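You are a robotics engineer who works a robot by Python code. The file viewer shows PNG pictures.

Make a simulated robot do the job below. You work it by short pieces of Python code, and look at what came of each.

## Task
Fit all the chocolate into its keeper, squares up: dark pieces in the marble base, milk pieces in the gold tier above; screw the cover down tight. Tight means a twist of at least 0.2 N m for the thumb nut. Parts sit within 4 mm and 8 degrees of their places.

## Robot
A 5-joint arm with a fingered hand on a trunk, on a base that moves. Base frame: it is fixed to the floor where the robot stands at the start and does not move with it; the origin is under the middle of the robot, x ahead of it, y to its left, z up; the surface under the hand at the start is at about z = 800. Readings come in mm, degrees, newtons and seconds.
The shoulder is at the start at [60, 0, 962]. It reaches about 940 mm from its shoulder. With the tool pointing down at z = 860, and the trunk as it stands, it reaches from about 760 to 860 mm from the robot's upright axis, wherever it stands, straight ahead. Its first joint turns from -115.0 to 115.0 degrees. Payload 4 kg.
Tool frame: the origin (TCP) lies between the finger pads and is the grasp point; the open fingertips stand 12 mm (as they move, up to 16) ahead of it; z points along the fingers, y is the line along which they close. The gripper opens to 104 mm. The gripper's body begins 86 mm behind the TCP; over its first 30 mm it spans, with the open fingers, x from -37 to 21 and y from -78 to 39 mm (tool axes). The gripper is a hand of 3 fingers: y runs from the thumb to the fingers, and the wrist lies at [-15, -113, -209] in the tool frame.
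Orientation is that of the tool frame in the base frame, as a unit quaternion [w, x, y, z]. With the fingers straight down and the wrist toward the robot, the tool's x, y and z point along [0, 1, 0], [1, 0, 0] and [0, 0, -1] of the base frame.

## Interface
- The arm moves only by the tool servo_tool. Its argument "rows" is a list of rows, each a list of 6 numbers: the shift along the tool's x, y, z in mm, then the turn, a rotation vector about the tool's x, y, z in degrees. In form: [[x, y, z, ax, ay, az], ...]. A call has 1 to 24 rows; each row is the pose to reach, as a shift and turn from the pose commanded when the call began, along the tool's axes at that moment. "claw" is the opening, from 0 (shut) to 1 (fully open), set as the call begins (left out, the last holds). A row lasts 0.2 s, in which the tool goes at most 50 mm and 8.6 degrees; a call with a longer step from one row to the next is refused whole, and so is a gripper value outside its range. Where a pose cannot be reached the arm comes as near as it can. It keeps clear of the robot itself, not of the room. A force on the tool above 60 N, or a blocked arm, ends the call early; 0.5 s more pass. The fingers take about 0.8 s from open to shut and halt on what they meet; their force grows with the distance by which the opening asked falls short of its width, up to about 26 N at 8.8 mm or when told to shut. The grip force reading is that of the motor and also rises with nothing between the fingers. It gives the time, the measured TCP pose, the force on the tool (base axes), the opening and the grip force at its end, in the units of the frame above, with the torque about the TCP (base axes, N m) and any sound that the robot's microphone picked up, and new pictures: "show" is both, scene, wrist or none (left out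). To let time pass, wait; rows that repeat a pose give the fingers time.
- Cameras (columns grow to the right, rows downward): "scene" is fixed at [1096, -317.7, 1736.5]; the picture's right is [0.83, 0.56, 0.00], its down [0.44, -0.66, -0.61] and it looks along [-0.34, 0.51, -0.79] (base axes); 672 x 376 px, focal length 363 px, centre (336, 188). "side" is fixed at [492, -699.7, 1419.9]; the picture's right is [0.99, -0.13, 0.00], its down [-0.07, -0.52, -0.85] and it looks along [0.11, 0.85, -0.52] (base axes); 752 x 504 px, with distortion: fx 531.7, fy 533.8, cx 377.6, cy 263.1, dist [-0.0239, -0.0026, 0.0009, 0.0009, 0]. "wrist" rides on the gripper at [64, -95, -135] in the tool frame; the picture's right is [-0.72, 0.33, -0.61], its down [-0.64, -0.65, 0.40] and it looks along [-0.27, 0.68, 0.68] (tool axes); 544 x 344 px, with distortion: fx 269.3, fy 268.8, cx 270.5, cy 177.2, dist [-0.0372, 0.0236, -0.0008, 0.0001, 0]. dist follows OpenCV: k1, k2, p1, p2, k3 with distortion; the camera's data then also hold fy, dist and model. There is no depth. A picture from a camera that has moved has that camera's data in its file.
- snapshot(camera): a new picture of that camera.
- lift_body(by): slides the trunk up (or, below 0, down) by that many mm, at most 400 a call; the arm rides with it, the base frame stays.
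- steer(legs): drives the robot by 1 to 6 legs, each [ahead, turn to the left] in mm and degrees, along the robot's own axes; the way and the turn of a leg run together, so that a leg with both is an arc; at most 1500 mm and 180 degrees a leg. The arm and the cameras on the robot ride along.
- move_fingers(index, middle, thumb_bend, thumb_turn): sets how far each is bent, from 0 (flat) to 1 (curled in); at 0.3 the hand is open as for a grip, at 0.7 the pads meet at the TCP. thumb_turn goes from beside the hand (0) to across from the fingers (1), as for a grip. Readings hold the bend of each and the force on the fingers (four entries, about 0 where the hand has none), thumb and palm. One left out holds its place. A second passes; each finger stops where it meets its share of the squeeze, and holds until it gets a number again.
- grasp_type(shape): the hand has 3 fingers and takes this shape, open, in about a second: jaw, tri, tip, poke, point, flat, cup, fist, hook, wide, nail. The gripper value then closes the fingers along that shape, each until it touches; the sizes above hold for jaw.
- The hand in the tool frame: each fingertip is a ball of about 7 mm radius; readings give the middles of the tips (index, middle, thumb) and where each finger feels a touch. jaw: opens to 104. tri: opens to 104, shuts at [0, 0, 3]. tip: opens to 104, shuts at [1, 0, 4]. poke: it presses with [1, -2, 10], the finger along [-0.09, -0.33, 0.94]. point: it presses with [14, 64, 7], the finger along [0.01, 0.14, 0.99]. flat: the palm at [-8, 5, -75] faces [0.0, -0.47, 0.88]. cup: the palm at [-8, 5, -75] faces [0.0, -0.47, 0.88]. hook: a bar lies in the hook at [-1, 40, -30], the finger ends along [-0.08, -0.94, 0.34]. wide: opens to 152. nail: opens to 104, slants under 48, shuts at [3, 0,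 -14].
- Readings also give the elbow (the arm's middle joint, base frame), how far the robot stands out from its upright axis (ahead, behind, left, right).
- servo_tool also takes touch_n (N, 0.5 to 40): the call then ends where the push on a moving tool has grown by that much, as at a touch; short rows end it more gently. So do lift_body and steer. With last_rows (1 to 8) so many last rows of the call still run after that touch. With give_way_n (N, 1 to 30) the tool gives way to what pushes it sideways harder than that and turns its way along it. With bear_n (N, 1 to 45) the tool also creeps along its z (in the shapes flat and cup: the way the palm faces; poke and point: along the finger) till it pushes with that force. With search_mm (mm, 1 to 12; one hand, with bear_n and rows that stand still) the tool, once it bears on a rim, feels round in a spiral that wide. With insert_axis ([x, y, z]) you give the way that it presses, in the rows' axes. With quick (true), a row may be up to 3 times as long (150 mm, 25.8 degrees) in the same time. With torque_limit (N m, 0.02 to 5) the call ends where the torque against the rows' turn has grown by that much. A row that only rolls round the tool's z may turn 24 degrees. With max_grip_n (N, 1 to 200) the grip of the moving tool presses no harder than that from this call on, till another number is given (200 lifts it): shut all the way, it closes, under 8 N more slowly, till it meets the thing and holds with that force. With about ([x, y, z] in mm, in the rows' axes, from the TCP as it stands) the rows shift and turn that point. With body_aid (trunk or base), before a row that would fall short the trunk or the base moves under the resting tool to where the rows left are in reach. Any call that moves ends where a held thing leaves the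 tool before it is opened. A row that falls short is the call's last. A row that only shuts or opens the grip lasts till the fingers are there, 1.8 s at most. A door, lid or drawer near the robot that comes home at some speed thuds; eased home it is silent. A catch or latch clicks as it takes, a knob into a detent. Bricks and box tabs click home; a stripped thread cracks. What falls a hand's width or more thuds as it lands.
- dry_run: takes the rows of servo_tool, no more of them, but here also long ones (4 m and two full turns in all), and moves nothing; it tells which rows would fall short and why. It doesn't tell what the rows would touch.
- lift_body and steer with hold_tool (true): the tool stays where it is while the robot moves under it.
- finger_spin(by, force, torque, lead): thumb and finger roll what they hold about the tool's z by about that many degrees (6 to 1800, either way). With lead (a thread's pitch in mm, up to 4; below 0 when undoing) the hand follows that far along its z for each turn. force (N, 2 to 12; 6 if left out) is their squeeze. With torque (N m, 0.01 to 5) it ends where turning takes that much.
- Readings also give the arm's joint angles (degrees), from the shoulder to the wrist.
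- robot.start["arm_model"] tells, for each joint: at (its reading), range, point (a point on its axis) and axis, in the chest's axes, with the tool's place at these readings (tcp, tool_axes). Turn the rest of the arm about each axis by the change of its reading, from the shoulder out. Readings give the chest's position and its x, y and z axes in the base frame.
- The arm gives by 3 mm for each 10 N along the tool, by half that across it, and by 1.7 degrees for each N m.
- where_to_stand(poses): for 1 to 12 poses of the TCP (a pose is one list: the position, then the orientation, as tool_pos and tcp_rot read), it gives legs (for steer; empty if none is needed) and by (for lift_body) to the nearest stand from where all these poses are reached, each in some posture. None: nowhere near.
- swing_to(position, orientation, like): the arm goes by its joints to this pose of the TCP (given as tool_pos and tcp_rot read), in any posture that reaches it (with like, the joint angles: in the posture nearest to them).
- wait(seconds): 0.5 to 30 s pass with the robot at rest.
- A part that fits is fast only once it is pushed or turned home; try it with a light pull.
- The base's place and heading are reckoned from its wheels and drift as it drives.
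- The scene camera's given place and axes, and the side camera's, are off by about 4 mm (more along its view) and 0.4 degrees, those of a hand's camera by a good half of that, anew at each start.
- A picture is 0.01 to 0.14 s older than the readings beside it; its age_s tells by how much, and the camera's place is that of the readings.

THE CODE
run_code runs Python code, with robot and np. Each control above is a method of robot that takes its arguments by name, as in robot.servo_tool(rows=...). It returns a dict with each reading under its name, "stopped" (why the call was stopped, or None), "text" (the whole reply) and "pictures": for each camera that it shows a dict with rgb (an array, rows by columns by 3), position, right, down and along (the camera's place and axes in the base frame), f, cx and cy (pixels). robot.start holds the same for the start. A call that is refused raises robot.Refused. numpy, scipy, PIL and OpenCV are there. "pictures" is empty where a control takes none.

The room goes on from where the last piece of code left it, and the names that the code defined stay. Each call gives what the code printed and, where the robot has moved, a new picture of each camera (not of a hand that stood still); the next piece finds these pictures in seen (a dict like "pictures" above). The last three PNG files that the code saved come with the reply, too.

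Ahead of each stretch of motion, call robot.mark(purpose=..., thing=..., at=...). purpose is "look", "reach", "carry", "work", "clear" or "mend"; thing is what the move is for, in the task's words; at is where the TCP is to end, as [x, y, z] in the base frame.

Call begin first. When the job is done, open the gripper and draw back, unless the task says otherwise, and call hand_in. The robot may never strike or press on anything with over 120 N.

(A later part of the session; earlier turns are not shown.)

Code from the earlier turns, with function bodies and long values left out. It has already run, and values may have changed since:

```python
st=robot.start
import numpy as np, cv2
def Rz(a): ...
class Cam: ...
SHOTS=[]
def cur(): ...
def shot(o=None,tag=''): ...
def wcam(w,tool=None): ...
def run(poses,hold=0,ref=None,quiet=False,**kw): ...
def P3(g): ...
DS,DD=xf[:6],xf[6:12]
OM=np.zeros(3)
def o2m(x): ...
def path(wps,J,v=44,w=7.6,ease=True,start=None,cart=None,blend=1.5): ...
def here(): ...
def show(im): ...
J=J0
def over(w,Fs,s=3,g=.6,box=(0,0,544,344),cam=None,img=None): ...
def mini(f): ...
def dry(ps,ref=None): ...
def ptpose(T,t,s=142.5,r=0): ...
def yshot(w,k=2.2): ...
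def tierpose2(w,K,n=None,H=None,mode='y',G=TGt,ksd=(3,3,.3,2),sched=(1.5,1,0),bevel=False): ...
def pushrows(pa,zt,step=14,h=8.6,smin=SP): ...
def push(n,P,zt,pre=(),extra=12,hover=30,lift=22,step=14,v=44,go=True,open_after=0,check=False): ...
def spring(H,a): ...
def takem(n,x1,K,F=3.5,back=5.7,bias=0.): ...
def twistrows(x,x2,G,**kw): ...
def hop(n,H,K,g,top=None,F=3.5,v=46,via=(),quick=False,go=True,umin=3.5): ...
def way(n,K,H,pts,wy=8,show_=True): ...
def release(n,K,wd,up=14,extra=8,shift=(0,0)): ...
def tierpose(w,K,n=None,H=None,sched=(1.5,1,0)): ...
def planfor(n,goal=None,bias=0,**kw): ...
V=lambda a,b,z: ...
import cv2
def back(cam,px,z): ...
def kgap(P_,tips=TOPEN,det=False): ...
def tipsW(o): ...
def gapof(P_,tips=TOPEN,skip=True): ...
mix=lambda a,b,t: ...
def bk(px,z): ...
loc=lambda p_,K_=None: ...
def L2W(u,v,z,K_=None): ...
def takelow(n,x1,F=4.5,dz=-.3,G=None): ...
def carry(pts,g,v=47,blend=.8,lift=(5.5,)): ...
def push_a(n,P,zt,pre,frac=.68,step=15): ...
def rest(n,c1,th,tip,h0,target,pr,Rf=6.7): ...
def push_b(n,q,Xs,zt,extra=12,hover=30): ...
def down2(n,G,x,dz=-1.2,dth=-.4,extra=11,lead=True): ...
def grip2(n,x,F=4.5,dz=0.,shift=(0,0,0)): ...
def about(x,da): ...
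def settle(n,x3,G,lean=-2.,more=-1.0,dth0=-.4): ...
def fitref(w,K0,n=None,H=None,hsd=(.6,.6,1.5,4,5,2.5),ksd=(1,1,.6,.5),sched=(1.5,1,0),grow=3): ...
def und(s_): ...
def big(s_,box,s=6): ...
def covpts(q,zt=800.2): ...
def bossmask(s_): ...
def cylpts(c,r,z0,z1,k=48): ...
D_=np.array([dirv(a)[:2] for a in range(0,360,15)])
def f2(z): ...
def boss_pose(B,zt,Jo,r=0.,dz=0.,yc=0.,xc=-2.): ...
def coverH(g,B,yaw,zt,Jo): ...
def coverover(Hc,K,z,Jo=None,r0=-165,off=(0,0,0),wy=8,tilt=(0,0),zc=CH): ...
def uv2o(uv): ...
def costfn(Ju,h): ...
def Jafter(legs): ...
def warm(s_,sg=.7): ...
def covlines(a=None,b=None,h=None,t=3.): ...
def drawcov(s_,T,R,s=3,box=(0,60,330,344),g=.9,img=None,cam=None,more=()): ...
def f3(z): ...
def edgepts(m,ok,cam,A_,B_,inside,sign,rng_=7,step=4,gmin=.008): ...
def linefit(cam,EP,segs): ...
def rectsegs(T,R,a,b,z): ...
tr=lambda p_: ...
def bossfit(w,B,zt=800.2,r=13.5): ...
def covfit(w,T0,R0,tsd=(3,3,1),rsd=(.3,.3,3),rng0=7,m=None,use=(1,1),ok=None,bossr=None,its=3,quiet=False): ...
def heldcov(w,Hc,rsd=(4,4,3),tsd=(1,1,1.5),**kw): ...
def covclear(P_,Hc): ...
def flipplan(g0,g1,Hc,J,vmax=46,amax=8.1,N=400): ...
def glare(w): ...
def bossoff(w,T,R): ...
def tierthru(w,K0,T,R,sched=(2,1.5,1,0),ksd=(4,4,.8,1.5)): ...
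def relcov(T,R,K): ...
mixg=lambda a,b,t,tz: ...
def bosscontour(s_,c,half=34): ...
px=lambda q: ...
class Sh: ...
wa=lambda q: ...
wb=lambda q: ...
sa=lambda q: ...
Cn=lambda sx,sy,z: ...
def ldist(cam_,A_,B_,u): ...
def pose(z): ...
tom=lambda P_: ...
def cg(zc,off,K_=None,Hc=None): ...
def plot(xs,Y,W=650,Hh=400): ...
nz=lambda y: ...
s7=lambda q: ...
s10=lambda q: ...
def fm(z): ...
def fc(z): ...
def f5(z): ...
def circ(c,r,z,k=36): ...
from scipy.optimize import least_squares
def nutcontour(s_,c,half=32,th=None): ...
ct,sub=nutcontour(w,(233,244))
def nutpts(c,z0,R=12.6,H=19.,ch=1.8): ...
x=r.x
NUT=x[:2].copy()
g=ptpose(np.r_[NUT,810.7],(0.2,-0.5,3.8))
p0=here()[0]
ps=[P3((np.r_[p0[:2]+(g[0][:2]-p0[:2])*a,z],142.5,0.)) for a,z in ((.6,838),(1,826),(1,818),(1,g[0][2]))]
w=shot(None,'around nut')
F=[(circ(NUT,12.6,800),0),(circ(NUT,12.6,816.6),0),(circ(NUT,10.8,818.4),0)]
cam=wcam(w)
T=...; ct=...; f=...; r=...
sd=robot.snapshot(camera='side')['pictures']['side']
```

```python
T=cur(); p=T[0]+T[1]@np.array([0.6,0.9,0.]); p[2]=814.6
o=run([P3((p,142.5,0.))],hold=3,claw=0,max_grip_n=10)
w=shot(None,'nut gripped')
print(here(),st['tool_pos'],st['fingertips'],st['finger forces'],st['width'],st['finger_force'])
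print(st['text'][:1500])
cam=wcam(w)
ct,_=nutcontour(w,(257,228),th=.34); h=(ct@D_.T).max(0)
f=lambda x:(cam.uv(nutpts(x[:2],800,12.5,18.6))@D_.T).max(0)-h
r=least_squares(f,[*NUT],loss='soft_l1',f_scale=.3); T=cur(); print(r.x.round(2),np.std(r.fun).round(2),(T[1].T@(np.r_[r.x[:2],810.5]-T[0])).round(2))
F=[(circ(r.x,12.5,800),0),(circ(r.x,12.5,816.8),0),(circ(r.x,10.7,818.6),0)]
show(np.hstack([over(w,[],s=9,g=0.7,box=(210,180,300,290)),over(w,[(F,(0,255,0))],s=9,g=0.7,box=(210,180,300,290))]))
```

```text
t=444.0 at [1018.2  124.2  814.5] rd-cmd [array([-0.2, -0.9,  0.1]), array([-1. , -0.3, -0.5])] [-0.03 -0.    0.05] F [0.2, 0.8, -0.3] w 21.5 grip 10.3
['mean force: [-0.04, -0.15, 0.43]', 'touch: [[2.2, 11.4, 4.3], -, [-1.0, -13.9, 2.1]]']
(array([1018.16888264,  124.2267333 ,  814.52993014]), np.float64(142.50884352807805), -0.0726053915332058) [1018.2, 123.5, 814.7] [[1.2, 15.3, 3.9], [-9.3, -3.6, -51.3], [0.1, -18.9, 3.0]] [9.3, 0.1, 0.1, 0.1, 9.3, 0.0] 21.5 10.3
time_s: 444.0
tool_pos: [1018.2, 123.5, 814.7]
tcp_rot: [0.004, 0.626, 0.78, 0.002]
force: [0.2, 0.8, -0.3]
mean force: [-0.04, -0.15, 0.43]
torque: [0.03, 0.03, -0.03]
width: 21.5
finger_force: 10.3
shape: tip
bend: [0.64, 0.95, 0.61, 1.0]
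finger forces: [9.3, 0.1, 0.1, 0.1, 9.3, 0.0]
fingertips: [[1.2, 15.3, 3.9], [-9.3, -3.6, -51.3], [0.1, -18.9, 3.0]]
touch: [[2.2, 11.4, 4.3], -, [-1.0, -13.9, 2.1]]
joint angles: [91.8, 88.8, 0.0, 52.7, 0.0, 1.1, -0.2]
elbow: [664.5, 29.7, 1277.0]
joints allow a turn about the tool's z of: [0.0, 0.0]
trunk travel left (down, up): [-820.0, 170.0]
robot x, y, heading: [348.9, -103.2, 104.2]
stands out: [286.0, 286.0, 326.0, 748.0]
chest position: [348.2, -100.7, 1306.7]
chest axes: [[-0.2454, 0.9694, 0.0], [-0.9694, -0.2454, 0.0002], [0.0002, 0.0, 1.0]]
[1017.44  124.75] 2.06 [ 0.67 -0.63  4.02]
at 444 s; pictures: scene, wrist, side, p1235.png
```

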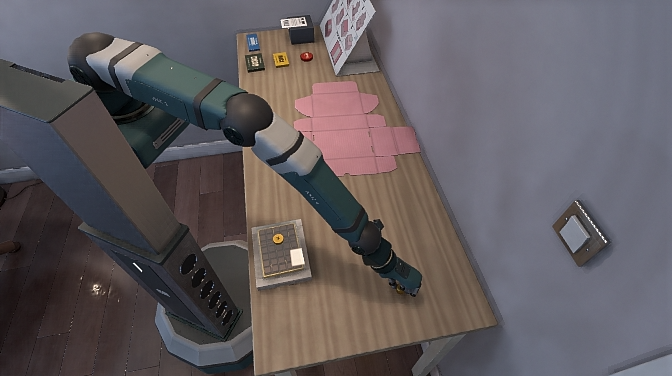

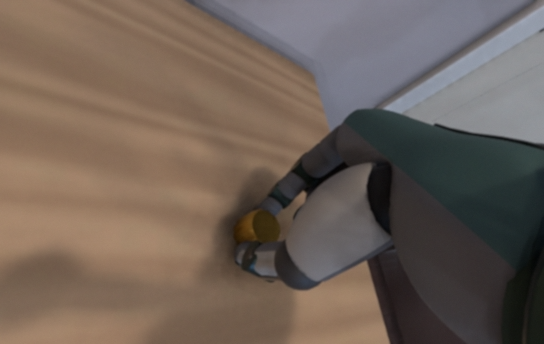

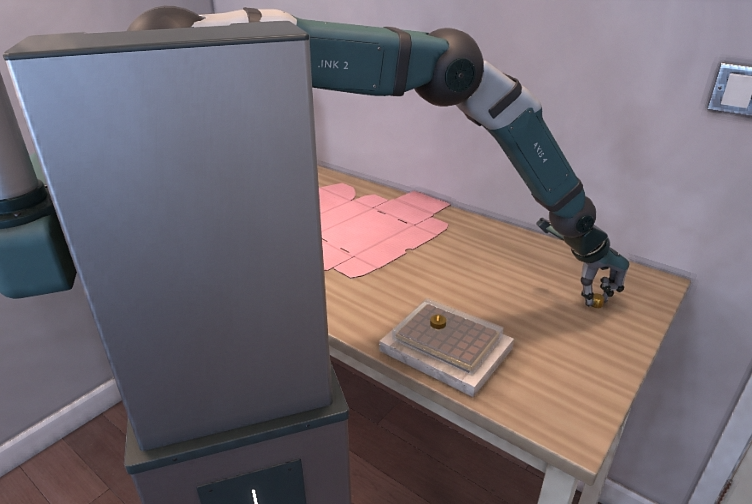

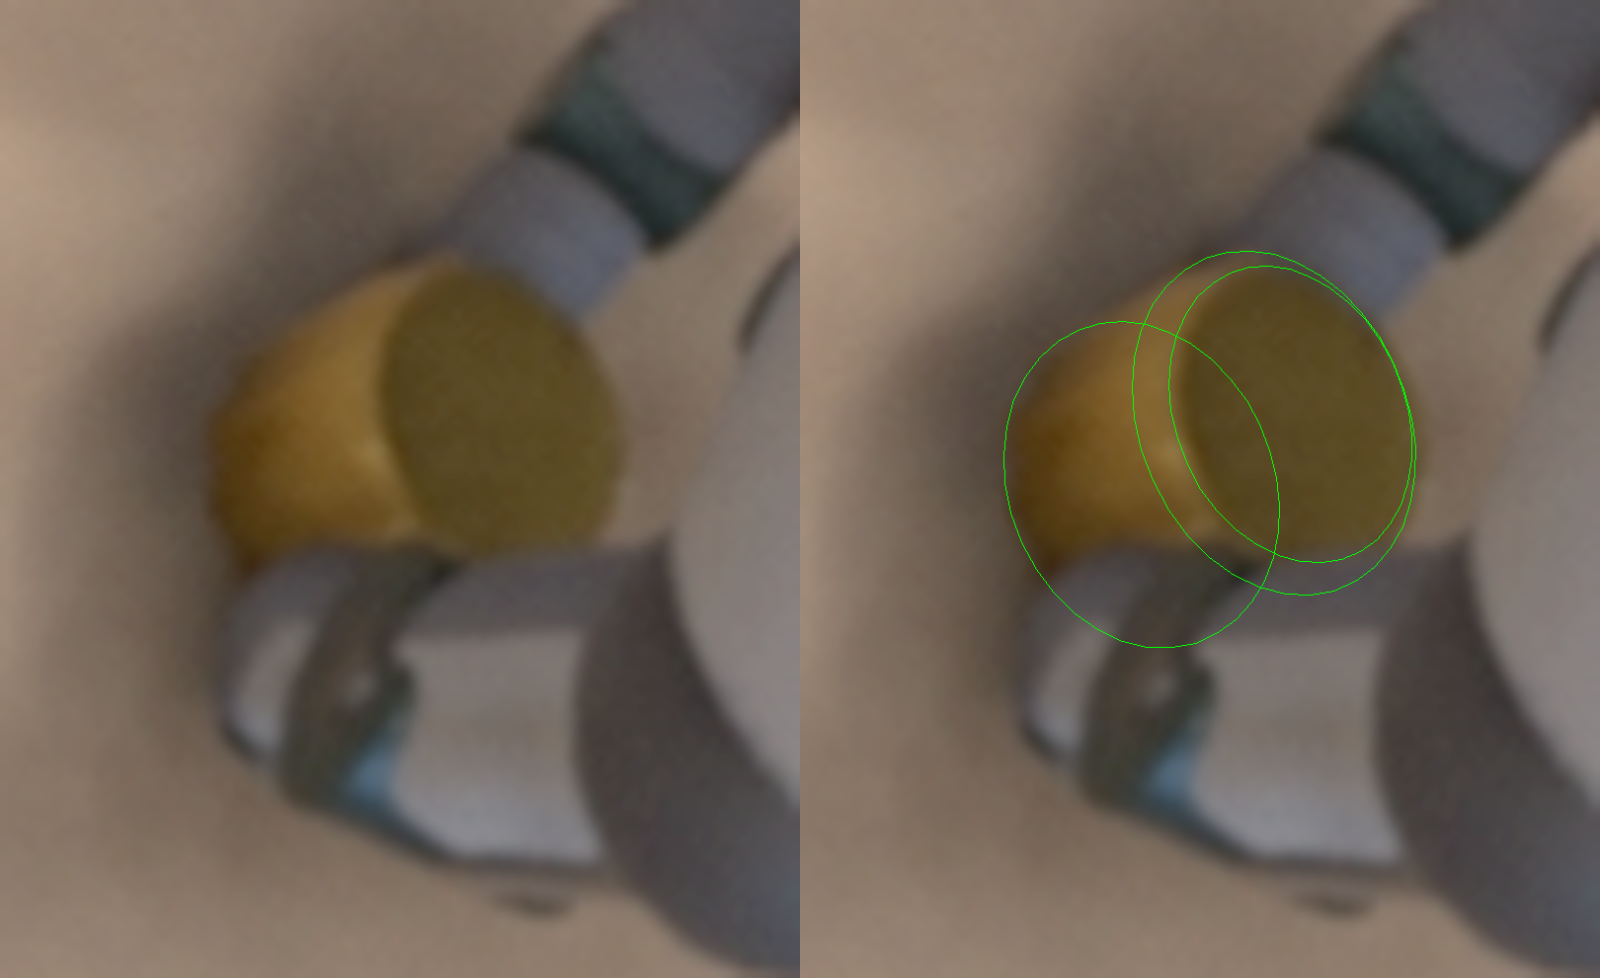

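```python
from scipy.spatial.transform import Rotation as Rot
from scipy.ndimage import map_coordinates
def toolcam(w):
    return wcam(w,tool=(np.zeros(3),np.eye(3)))
print(mini(Cam.moved))
wa=[s for s in SHOTS if s.get('tag')=='around nut'][-1]; wb=[s for s in SHOTS if s.get('tag')=='above nut'][-1]
def feat(w):
    a=cv2.GaussianBlur(und(w).astype(np.float32),(0,0),0.5)
    s=a.sum(-1)+1
    return (a[...,0]+a[...,1]-2*a[...,2])/s, (a[...,0]-a[...,1])/s, s/3
for s_ in (wa,w):
    m1,m2,m3=feat(s_)
    box=(slice(195,265),slice(222,292))
    tl=[np.clip(m1[box]/.8,0,1),np.clip(m2[box]/.25,0,1),np.clip(m3[box]/120,0,1)]
    show(cv2.resize((np.hstack(tl)*255).astype(np.uint8),None,fx=7,fy=7,interpolation=cv2.INTER_CUBIC))
sd=robot.snapshot(camera='side')['pictures']['side']
show(cv2.resize(sd['rgb'][265:325,570:640],None,fx=14,fy=14,interpolation=cv2.INTER_CUBIC))
```

```text
Cam s .p s .pos s .R .T d None 3 : @ + s .R .T Rv d 3 6 : call1 @ .T call3 return_value
at 444 s; pictures: p1236.png, p1237.png, p1238.png
```

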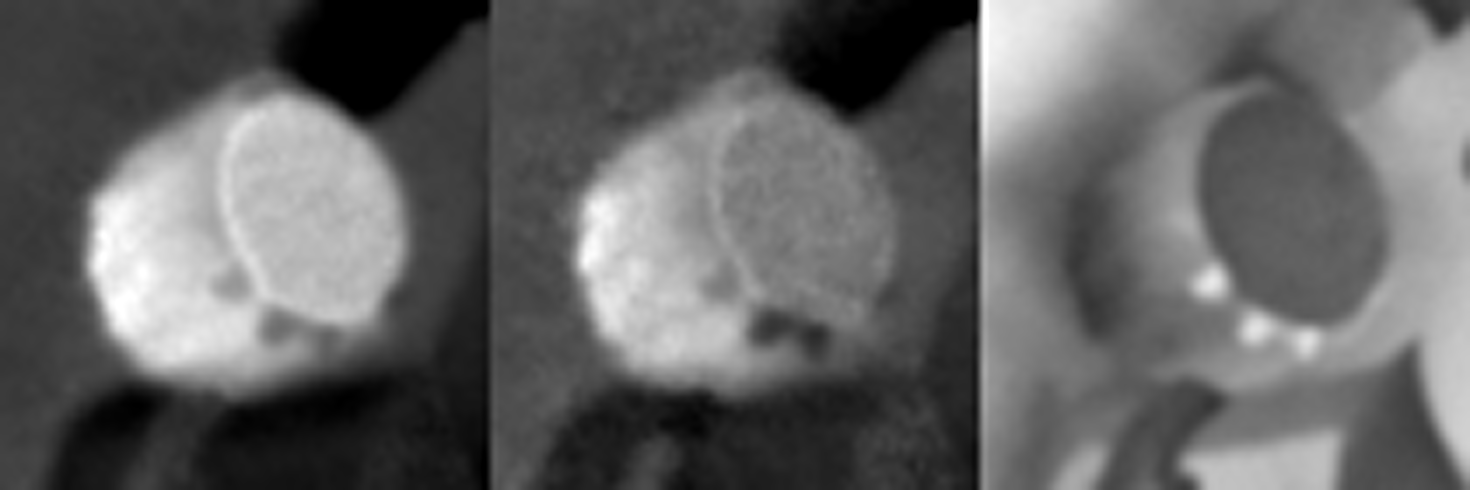

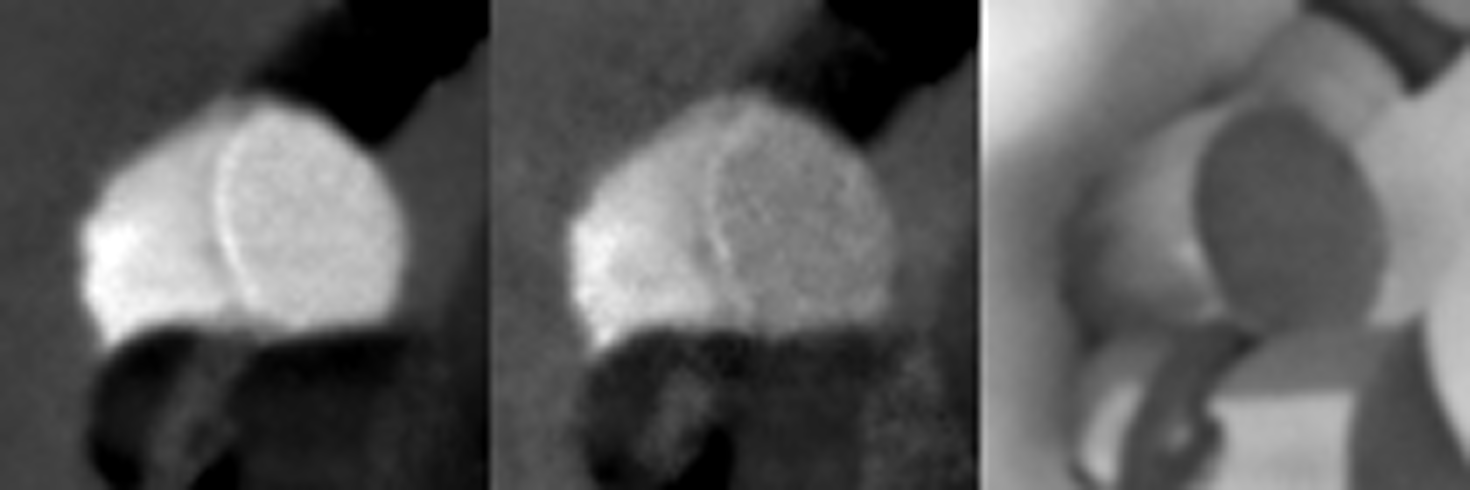

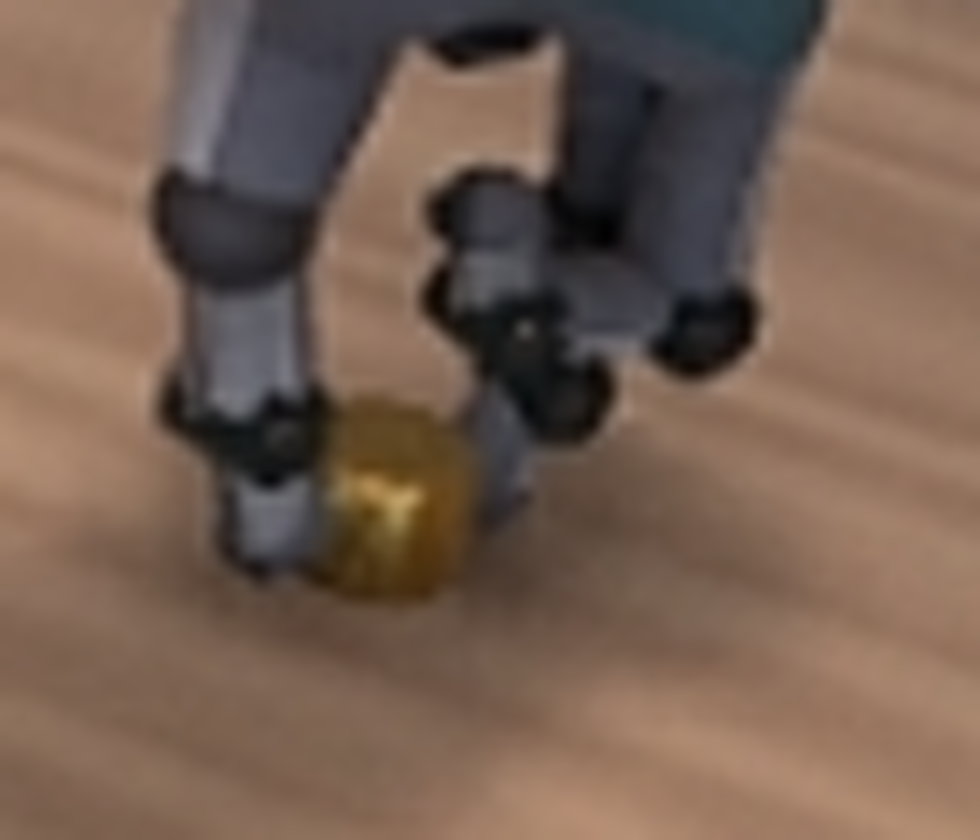

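```python
wg=w
ROD=np.array([676.8,24.4])
p0=here()[0]
gend=ptpose(np.r_[ROD,914.],(0.6,-1.4,3.8))
wps=[(np.r_[p0[:2],852.],142.5,0.),(np.r_[p0[:2]+(gend[0][:2]-p0[:2])*.45,922.],142.5,0.),(np.r_[p0[:2]+(gend[0][:2]-p0[:2])*.88,924.],142.5,0.),gend]
ps=path(wps,J,v=32)
ps=[P3((p0+[0,0,4],142.5,0.))]+ps
for q in ps: print(q[0].round(1))
print(dry(ps))
```

```text
[1018.2  124.2  818.5]
[1018.2  124.2  830.4]
[1003.2  119.8  856. ]
[976.5 111.9 871.1]
[948.6 103.7 883.8]
[920.7  95.5 896.6]
[892.6  87.2 908.8]
[863.3  78.6 917.5]
[833.2  69.7 922. ]
[802.8  60.7 922.9]
[772.3  51.7 923.3]
[741.9  42.8 923.5]
[711.4  33.8 922.4]
[688.8  27.1 919.4]
[678.2  24.  917.8]
every row is in reach
fingertips at the last pose, as now bent (base frame): [[692.0, 30.0, 913.0], [675.0, 17.0, 968.0], [659.0, 24.0, 914.0]]
at 444 s; pictures: scene, wrist, side
```

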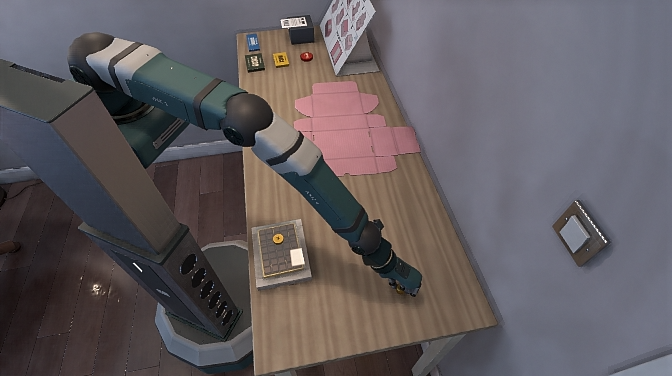

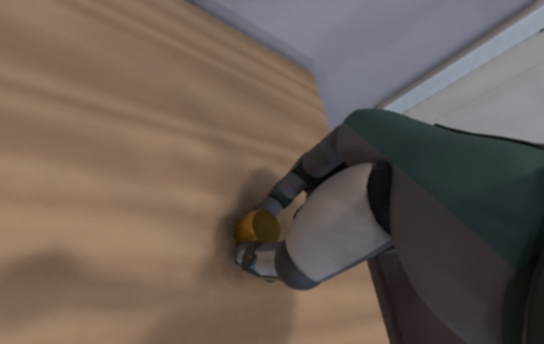

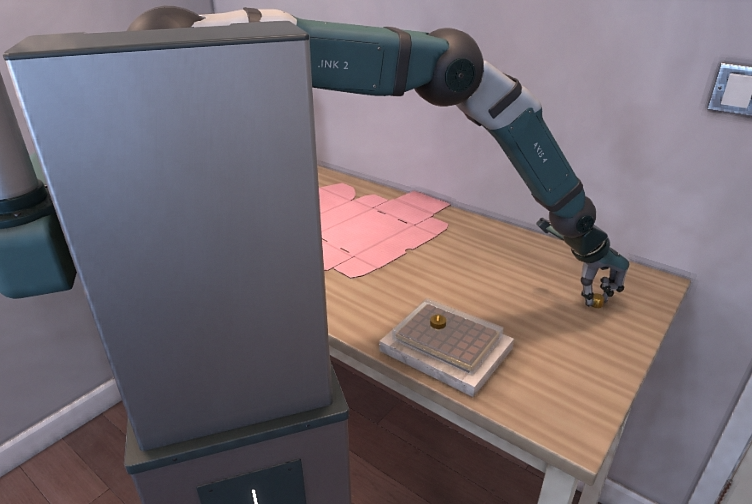

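```python
robot.mark(purpose='carry',thing='thumb nut',at=[678.2,24.0,880.0])
o=run(ps)
w=shot(None,'nut above rod')
print(here(),st['tool_pos'],st['fingertips'],st['finger forces'],st['width'],st['finger_force'],st.get('touch'),st['joint angles'])
F=[(circ(ROD,13.5,850.3),0),(circ(ROD,13.5,860.2),0),(circ(ROD,3,860.2),0),(circ(ROD,3,869.5),0)]
show(np.hstack([over(w,[],s=7,g=0.7,box=(185,180,300,295)),over(w,[(F,(0,255,0))],s=7,g=0.7,box=(185,180,300,295))]))
sd=robot.snapshot(camera='side')['pictures']['side']
show(cv2.resize(sd['rgb'][260:345,400:480],None,fx=12,fy=12,interpolation=cv2.INTER_CUBIC))
```

```text
t=447.5 at [678.2  24.7 917.6] rd-cmd [array([-0.3,  1.7, -0.6]), array([0.3, 0.1, 0.1])] [ 0.12 -0.25  0.12] F [-0.5, -0.4, -0.9] w 20.1 grip 10.0
['touch: [[1.5, 10.5, 4.1], -, [0.4, -14.2, 1.3]]']
(array([678.22429627,  24.67312154, 917.62768061]), np.float64(142.23350264204814), -0.01631858516890625) [677.9, 25.7, 917.2] [[1.2, 15.3, 3.9], [-9.3, -1.8, -58.7], [0.5, -19.0, 3.0]] [9.7, 0.0, 0.0, 0.0, 9.8, 0.1] 20.1 10.0 [[1.5, 10.5, 4.1], None, [0.4, -14.2, 1.3]] [95.6, 53.9, 0.0, 142.0, 0.0, -53.6, 0.1]
at 447 s; pictures: scene, wrist, side, p1239.png, p1240.png
```

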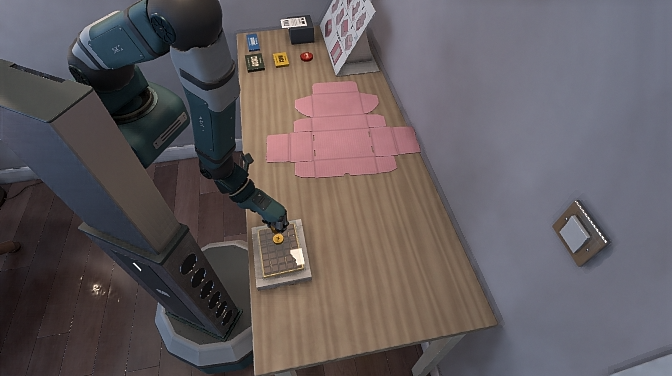

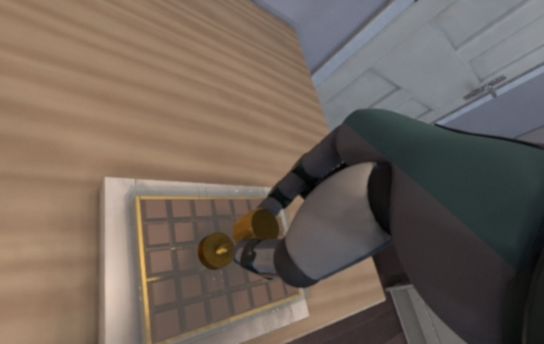

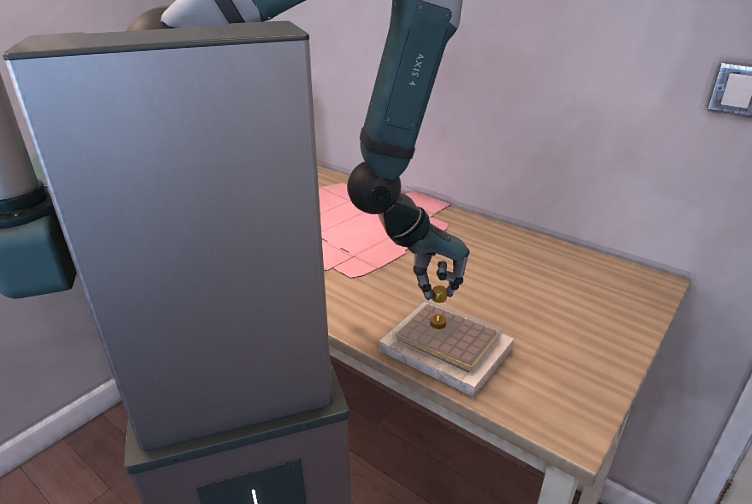

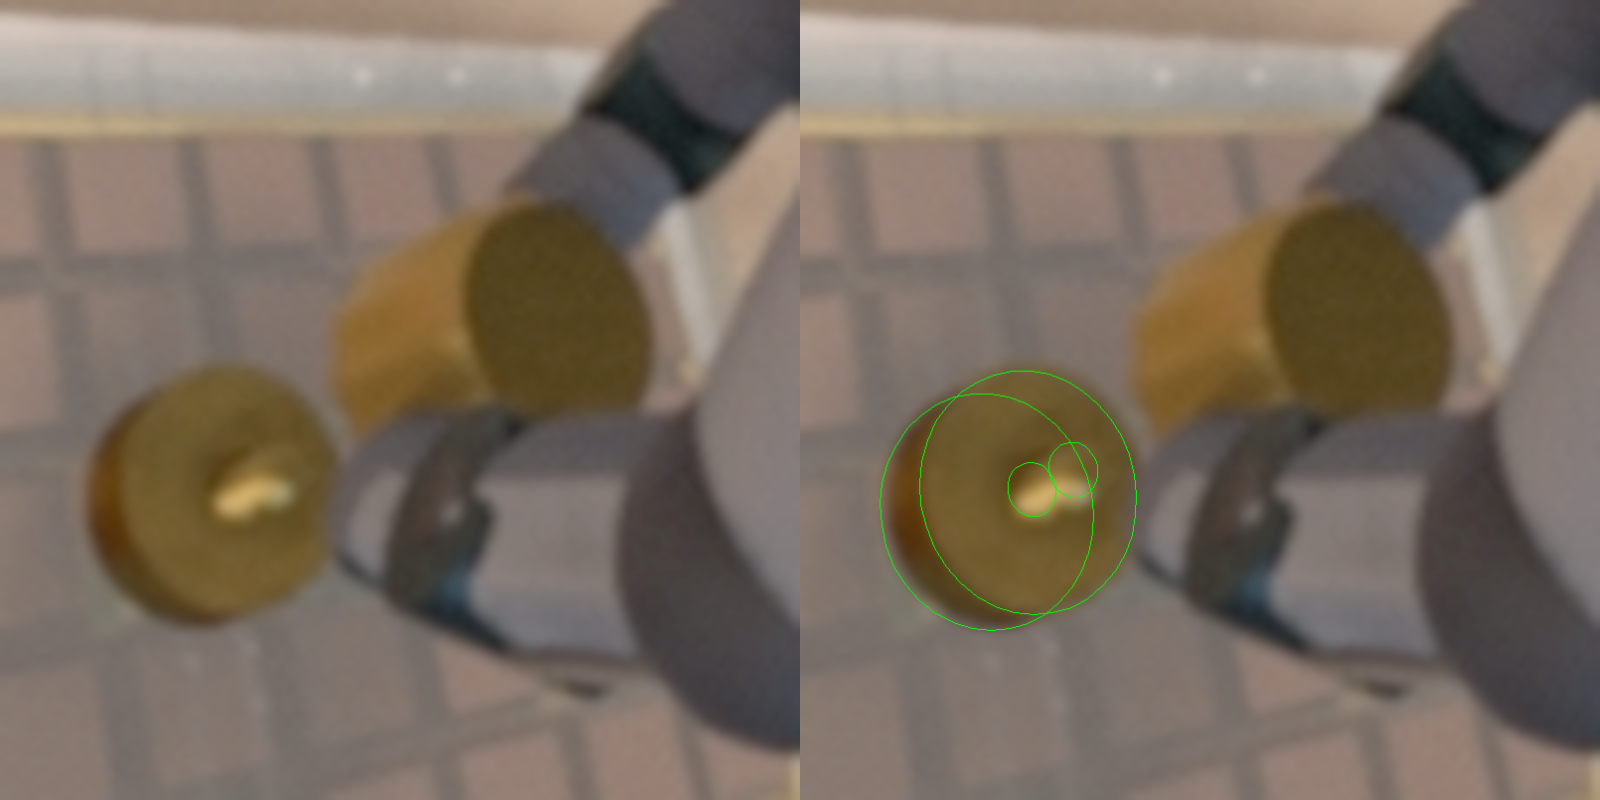

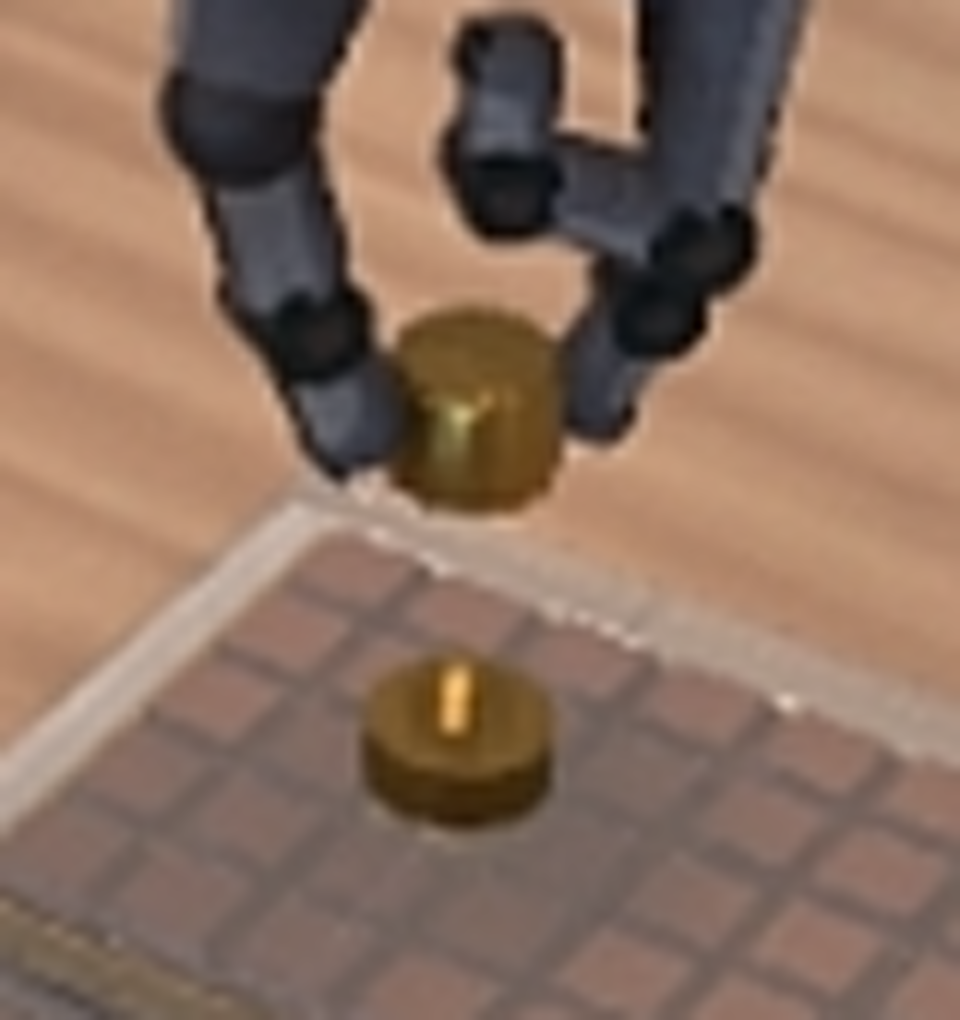

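```python
cam=wcam(w); tc=toolcam(w); T=cur()
# boss
for th in (0.3,0.36,0.42):
    a=cv2.GaussianBlur(und(w).astype(np.float32),(0,0),0.5); m=(a[...,0]+a[...,1]-2*a[...,2])/(a.sum(-1)+1)
    mm=m.copy(); 
    sub=cv2.resize(mm[225:280,190:236],None,fx=4,fy=4,interpolation=cv2.INTER_CUBIC); sub[:52,160:]=0
    k=max(cv2.findContours((sub>th).astype(np.uint8),cv2.RETR_EXTERNAL,cv2.CHAIN_APPROX_NONE)[0],key=cv2.contourArea)[:,0]
    ct=(k+.5)/4-.5+[190,225]; h=(ct@D_.T).max(0)
    f=lambda x:(cam.uv(np.vstack([circ(x,x[2],850.3),circ(x,x[2],860.2)]))@D_.T).max(0)-h
    r=least_squares(f,[*ROD,13.5],loss='soft_l1',f_scale=.3); print('boss',th,r.x.round(2),np.std(r.fun).round(2))
# nut in tool frame : silhouette on unoccluded directions
def nutT(x,R=12.3,H=18.6,ch=1.6):
    P=np.vstack([circ((0,0),R,H/2),circ((0,0),R,-H/2+ch),circ((0,0),R-ch,-H/2)])
    return P@Rot.from_rotvec(np.radians([x[3],x[4],0])).as_matrix().T+x[:3]
def nutedge(s_,th=.36):
    a=cv2.GaussianBlur(und(s_).astype(np.float32),(0,0),0.5); m=(a[...,0]+a[...,1]-2*a[...,2])/(a.sum(-1)+1)
    sub=cv2.resize(m[198:256,228:290],None,fx=4,fy=4,interpolation=cv2.INTER_CUBIC)
    sub[150:,:26]=0
    k=max(cv2.findContours((sub>th).astype(np.uint8),cv2.RETR_EXTERNAL,cv2.CHAIN_APPROX_NONE)[0],key=cv2.contourArea)[:,0]
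    return (k+.5)/4-.5+[228,198]
ok=D_[:,1]<0.1
for s_ in (wa,wg,w):
    ct=nutedge(s_); h=(ct@D_.T).max(0)
    f=lambda x:np.r_[((tc.uv(nutT(x))@D_.T).max(0)-h)[ok],(x[2]-5.2)*2,x[3]*.05,x[4]*.05]
    r=least_squares(f,[.6,-1.4,5.2,0,0],loss='soft_l1',f_scale=.3); print(s_['tag'],r.x.round(2),np.std(r.fun).round(2),(h-0)[ok].round(1))
```

```text
boss 0.3 [677.73  24.33  13.42] 0.24
boss 0.36 [677.65  24.34  13.13] 0.22
boss 0.42 [677.55  24.36  12.83] 0.25
around nut [ 0.85  0.37  5.17 -6.91 -0.95] 0.4 [ 279.6 -233.4 -284.  -314.4 -322.4 -306.6 -265.9 -207.1 -132.5  -47.5   42.4  130.9  211.8]
nut gripped [ 0.52 -1.36  5.17 -6.93 -0.58] 0.43 [ 279.4 -232.6 -283.7 -315.  -323.3 -308.  -268.2 -209.4 -134.9  -49.7   40.3  129.4  211.1]
nut above rod [ 0.94 -1.27  5.22 -1.84 -0.12] 0.16 [ 277.9 -232.4 -283.3 -314.4 -322.8 -307.9 -268.1 -208.4 -134.1  -48.9   40.3  128.5  209.7]
at 447 s; pictures: none, as the robot has not moved
```

```python
def sideavg(n=6):
    A=[robot.snapshot(camera='side')['pictures']['side'] for i in range(n)]
    s=dict(A[0]); s['rgb']=np.mean([a['rgb'].astype(np.float32) for a in A],0).astype(np.uint8); return s
sd=sideavg(); cs=Cam(dict(sd)).moved(DD)
def o2m3(P):
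    P=np.atleast_2d(P); R=Rz(-OM[2]); Q=(np.c_[P[:,:2]-OM[:2],P[:,2]])@R.T; return Q
print(o2m3(np.r_[ROD,860]),o2m(np.r_[ROD,0]))
def sidecont(sd,box,th=.42):
    a=cv2.GaussianBlur(sd['rgb'].astype(np.float32),(0,0),0.4); m=(a[...,0]+a[...,1]-2*a[...,2])/(a.sum(-1)+1)
    x0,y0,x1,y1=box; sub=cv2.resize(m[y0:y1,x0:x1],None,fx=8,fy=8,interpolation=cv2.INTER_CUBIC)
    k=max(cv2.findContours((sub>th).astype(np.uint8),cv2.RETR_EXTERNAL,cv2.CHAIN_APPROX_NONE)[0],key=cv2.contourArea)[:,0]
    return (k+.5)/8-.5+[x0,y0],sub
print(mini(Cam.uv)); print(mini(Cam.ray))
cb,sub=sidecont(sd,(425,308,452,334)); print(sub[100,::8].round(2))
cn,sub=sidecont(sd,(427,280,454,306)); print(sub[120,::8].round(2))
def drawside(sd,curves,box,s=16,pts=[]):
    x0,y0,x1,y1=box; im=cv2.resize(sd['rgb'][y0:y1,x0:x1],None,fx=s,fy=s,interpolation=cv2.INTER_CUBIC).copy()
    for c,col in curves:
        q=(c-[x0,y0]+.5)*s-.5; cv2.polylines(im,[np.round(q).astype(np.int32)],True,col,1)
    return im
x=np.array([0.9,-1.3,5.2,0,0]); NW=nutT(x)@T[1].T+T[0]
RODw=np.array([677.65,24.35])
cur_=[(cs.uv(o2m3(NW[i*36:(i+1)*36])),(0,255,0)) for i in range(3)]+[(cs.uv(o2m3(circ(RODw,13.3,z))),(0,255,0)) for z in (850.3,860.2)]+[(cs.uv(o2m3(circ(RODw,3,z))),(0,255,0)) for z in (860.2,869.5)]
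show(np.hstack([drawside(sd,[(cb,(255,0,0)),(cn,(255,0,0))],(418,275,460,335)),drawside(sd,cur_,(418,275,460,335))]))
```

```text
[[685.69675324  13.77843428 860.        ]] [685.69675324  13.77843428  -2.92      ]
s .c|self X call1 =>c; np .stack|self s .fx c (Ellipsis, 0) [] * c (Ellipsis, 2) [] / s .cx + s .fy c (Ellipsis, 1) [] * c (Ellipsis, 2) [] / s .cy + build_list2 -1 call2 return_value
np .asarray|self uv float call2 .reshape|self -1 2 call2 =>uv; np .c_ uv None None : 0 build_tuple2 [] s .cx - s .fx / uv None None : 1 build_tuple2 [] s .cy - s .fy / np .ones|self len uv call1 call1 build_tuple3 [] s .R @ =>r, r; np .linalg .norm|self r 1 True ('axis', 'keepdims') call3 / return_value
[0.11 0.11 0.11 0.11 0.12 0.22 0.35 0.44 0.47 0.51 0.57 0.6  0.46 0.38 0.62 0.64 0.52 0.52 0.49 0.47 0.44 0.29 0.15 0.1  0.09 0.09 0.09]
[-0.06 -0.07 -0.08 -0.1  -0.11 -0.08  0.05  0.44  0.71  0.56  0.37  0.26  0.35  0.59  0.65  0.55  0.56  0.59  0.53  0.41  0.29  0.09 -0.06 -0.07  0.02  0.21
  0.22]
at 447 s; pictures: p1241.png
```

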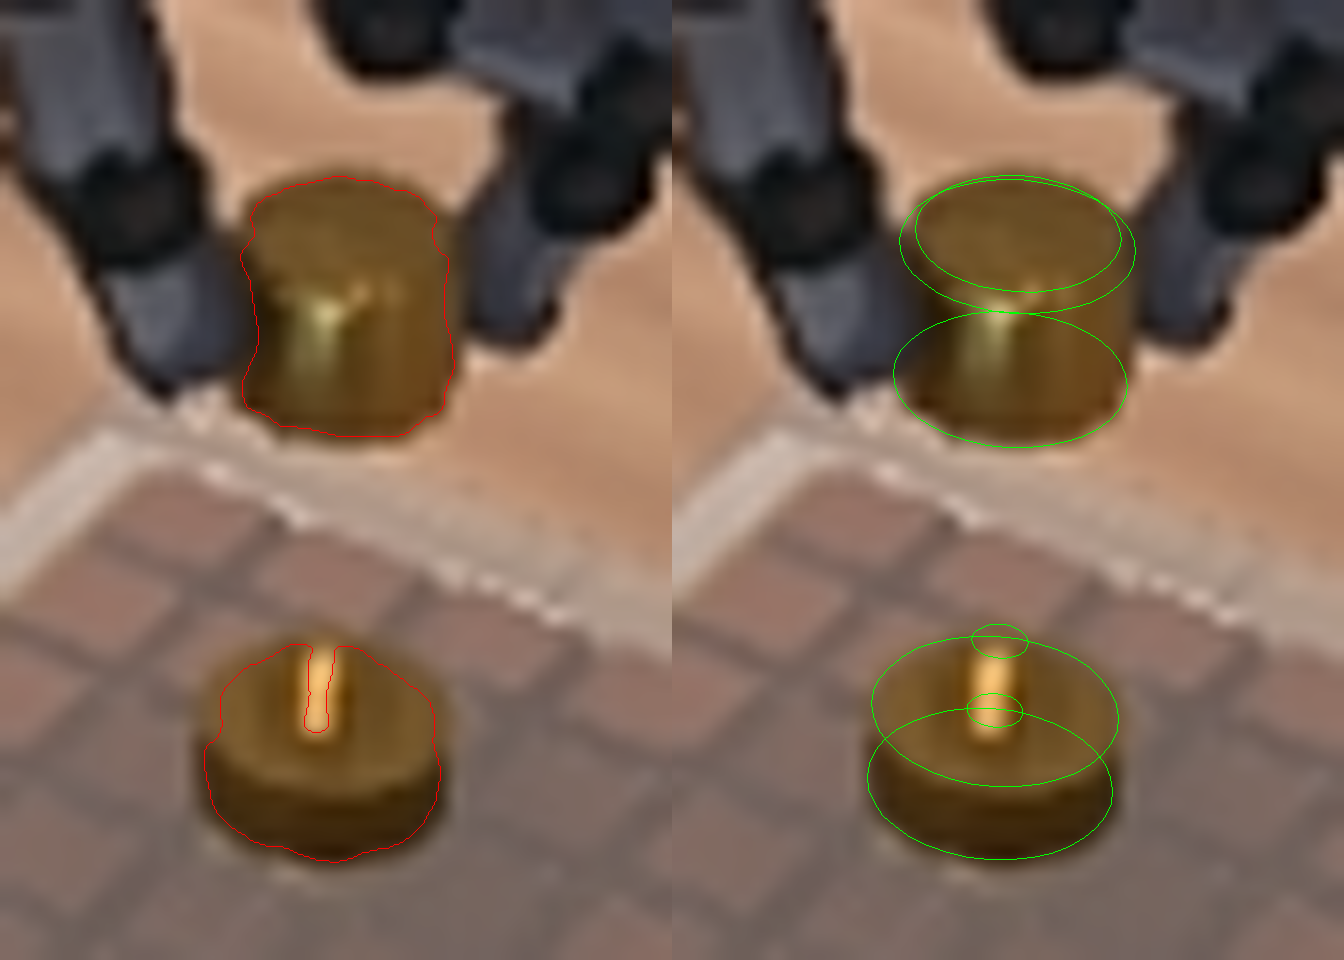

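```python
NB=np.array([0.9,-1.1,14.5])
print('nut bottom now',T[0]+T[1]@NB)
g=ptpose(np.r_[RODw,873.],NB); print(g)
p0=here()[0]
ps=[P3((np.r_[p0[:2]+(g[0][:2]-p0[:2])*a,z],142.5,0.)) for a,z in ((.6,908),(1,896),(1,890),(1,g[0][2]))]
o=run(ps)
w=shot(None,'nut near rod'); T=cur()
print(here(),st['tool_pos'],st['fingertips'],st['finger forces'],st['width'],st['finger_force'],st.get('touch'))
sd=sideavg(3); cs=Cam(dict(sd)).moved(DD)
def sideover(sd,x=(0.9,-1.3,5.2,0,0),box=(418,292,460,335),s=18,T=None):
    T=T or cur(); NW=nutT(np.array(x))@T[1].T+T[0]
    c=[(cs.uv(o2m3(NW[i*36:(i+1)*36])),(0,255,0)) for i in range(3)]+[(cs.uv(o2m3(circ(RODw,13.3,z))),(0,255,255)) for z in (850.3,860.2)]
    return np.hstack([drawside(sd,[],box,s),drawside(sd,c,box,s)])
show(sideover(sd))
def wristover(w,x=(0.9,-1.3,5.2,0,0)):
    T=w['tool']; NW=nutT(np.array(x))@T[1].T+T[0]
    F=[(circ(RODw,13.3,850.3),0),(circ(RODw,13.3,860.2),0)]
    return np.hstack([over(w,[],s=9,g=0.7,box=(205,190,293,280)),over(w,[(F,(0,255,255)),([(NW[i*36:(i+1)*36],0) for i in range(3)],(0,255,0))],s=9,g=0.7,box=(205,190,293,280))])
show(wristover(w))
```

```text
nut bottom now [677.18911704  25.45163646 903.11588132]
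(array([678.74713624,  23.59918001, 887.5087064 ]), 142.5, 0)
t=449.2 at [678.5  24.1 887.3] rd-cmd [array([-0.9,  1.7, -0.7]), array([-0.1,  0.2, -0.2])] [ 0.11  0.19 -0.02] F [0.0, 0.2, -1.6] w 20.1 grip 10.3
['touch: [[1.1, 11.7, 2.8], -, [-0.3, -13.2, 2.2]]']
(array([678.49263172,  24.06242561, 887.28954432]), np.float64(142.67659743445452), 0.10705082593130553) [677.8, 25.3, 886.8] [[1.2, 15.3, 3.9], [-9.3, -1.8, -58.7], [0.5, -19.0, 3.0]] [9.7, 0.1, 0.0, 0.0, 9.8, 0.1] 20.1 10.3 [[1.1, 11.7, 2.8], None, [-0.3, -13.2, 2.2]]
at 449 s; pictures: scene, wrist, side, p1242.png, p1243.png
```

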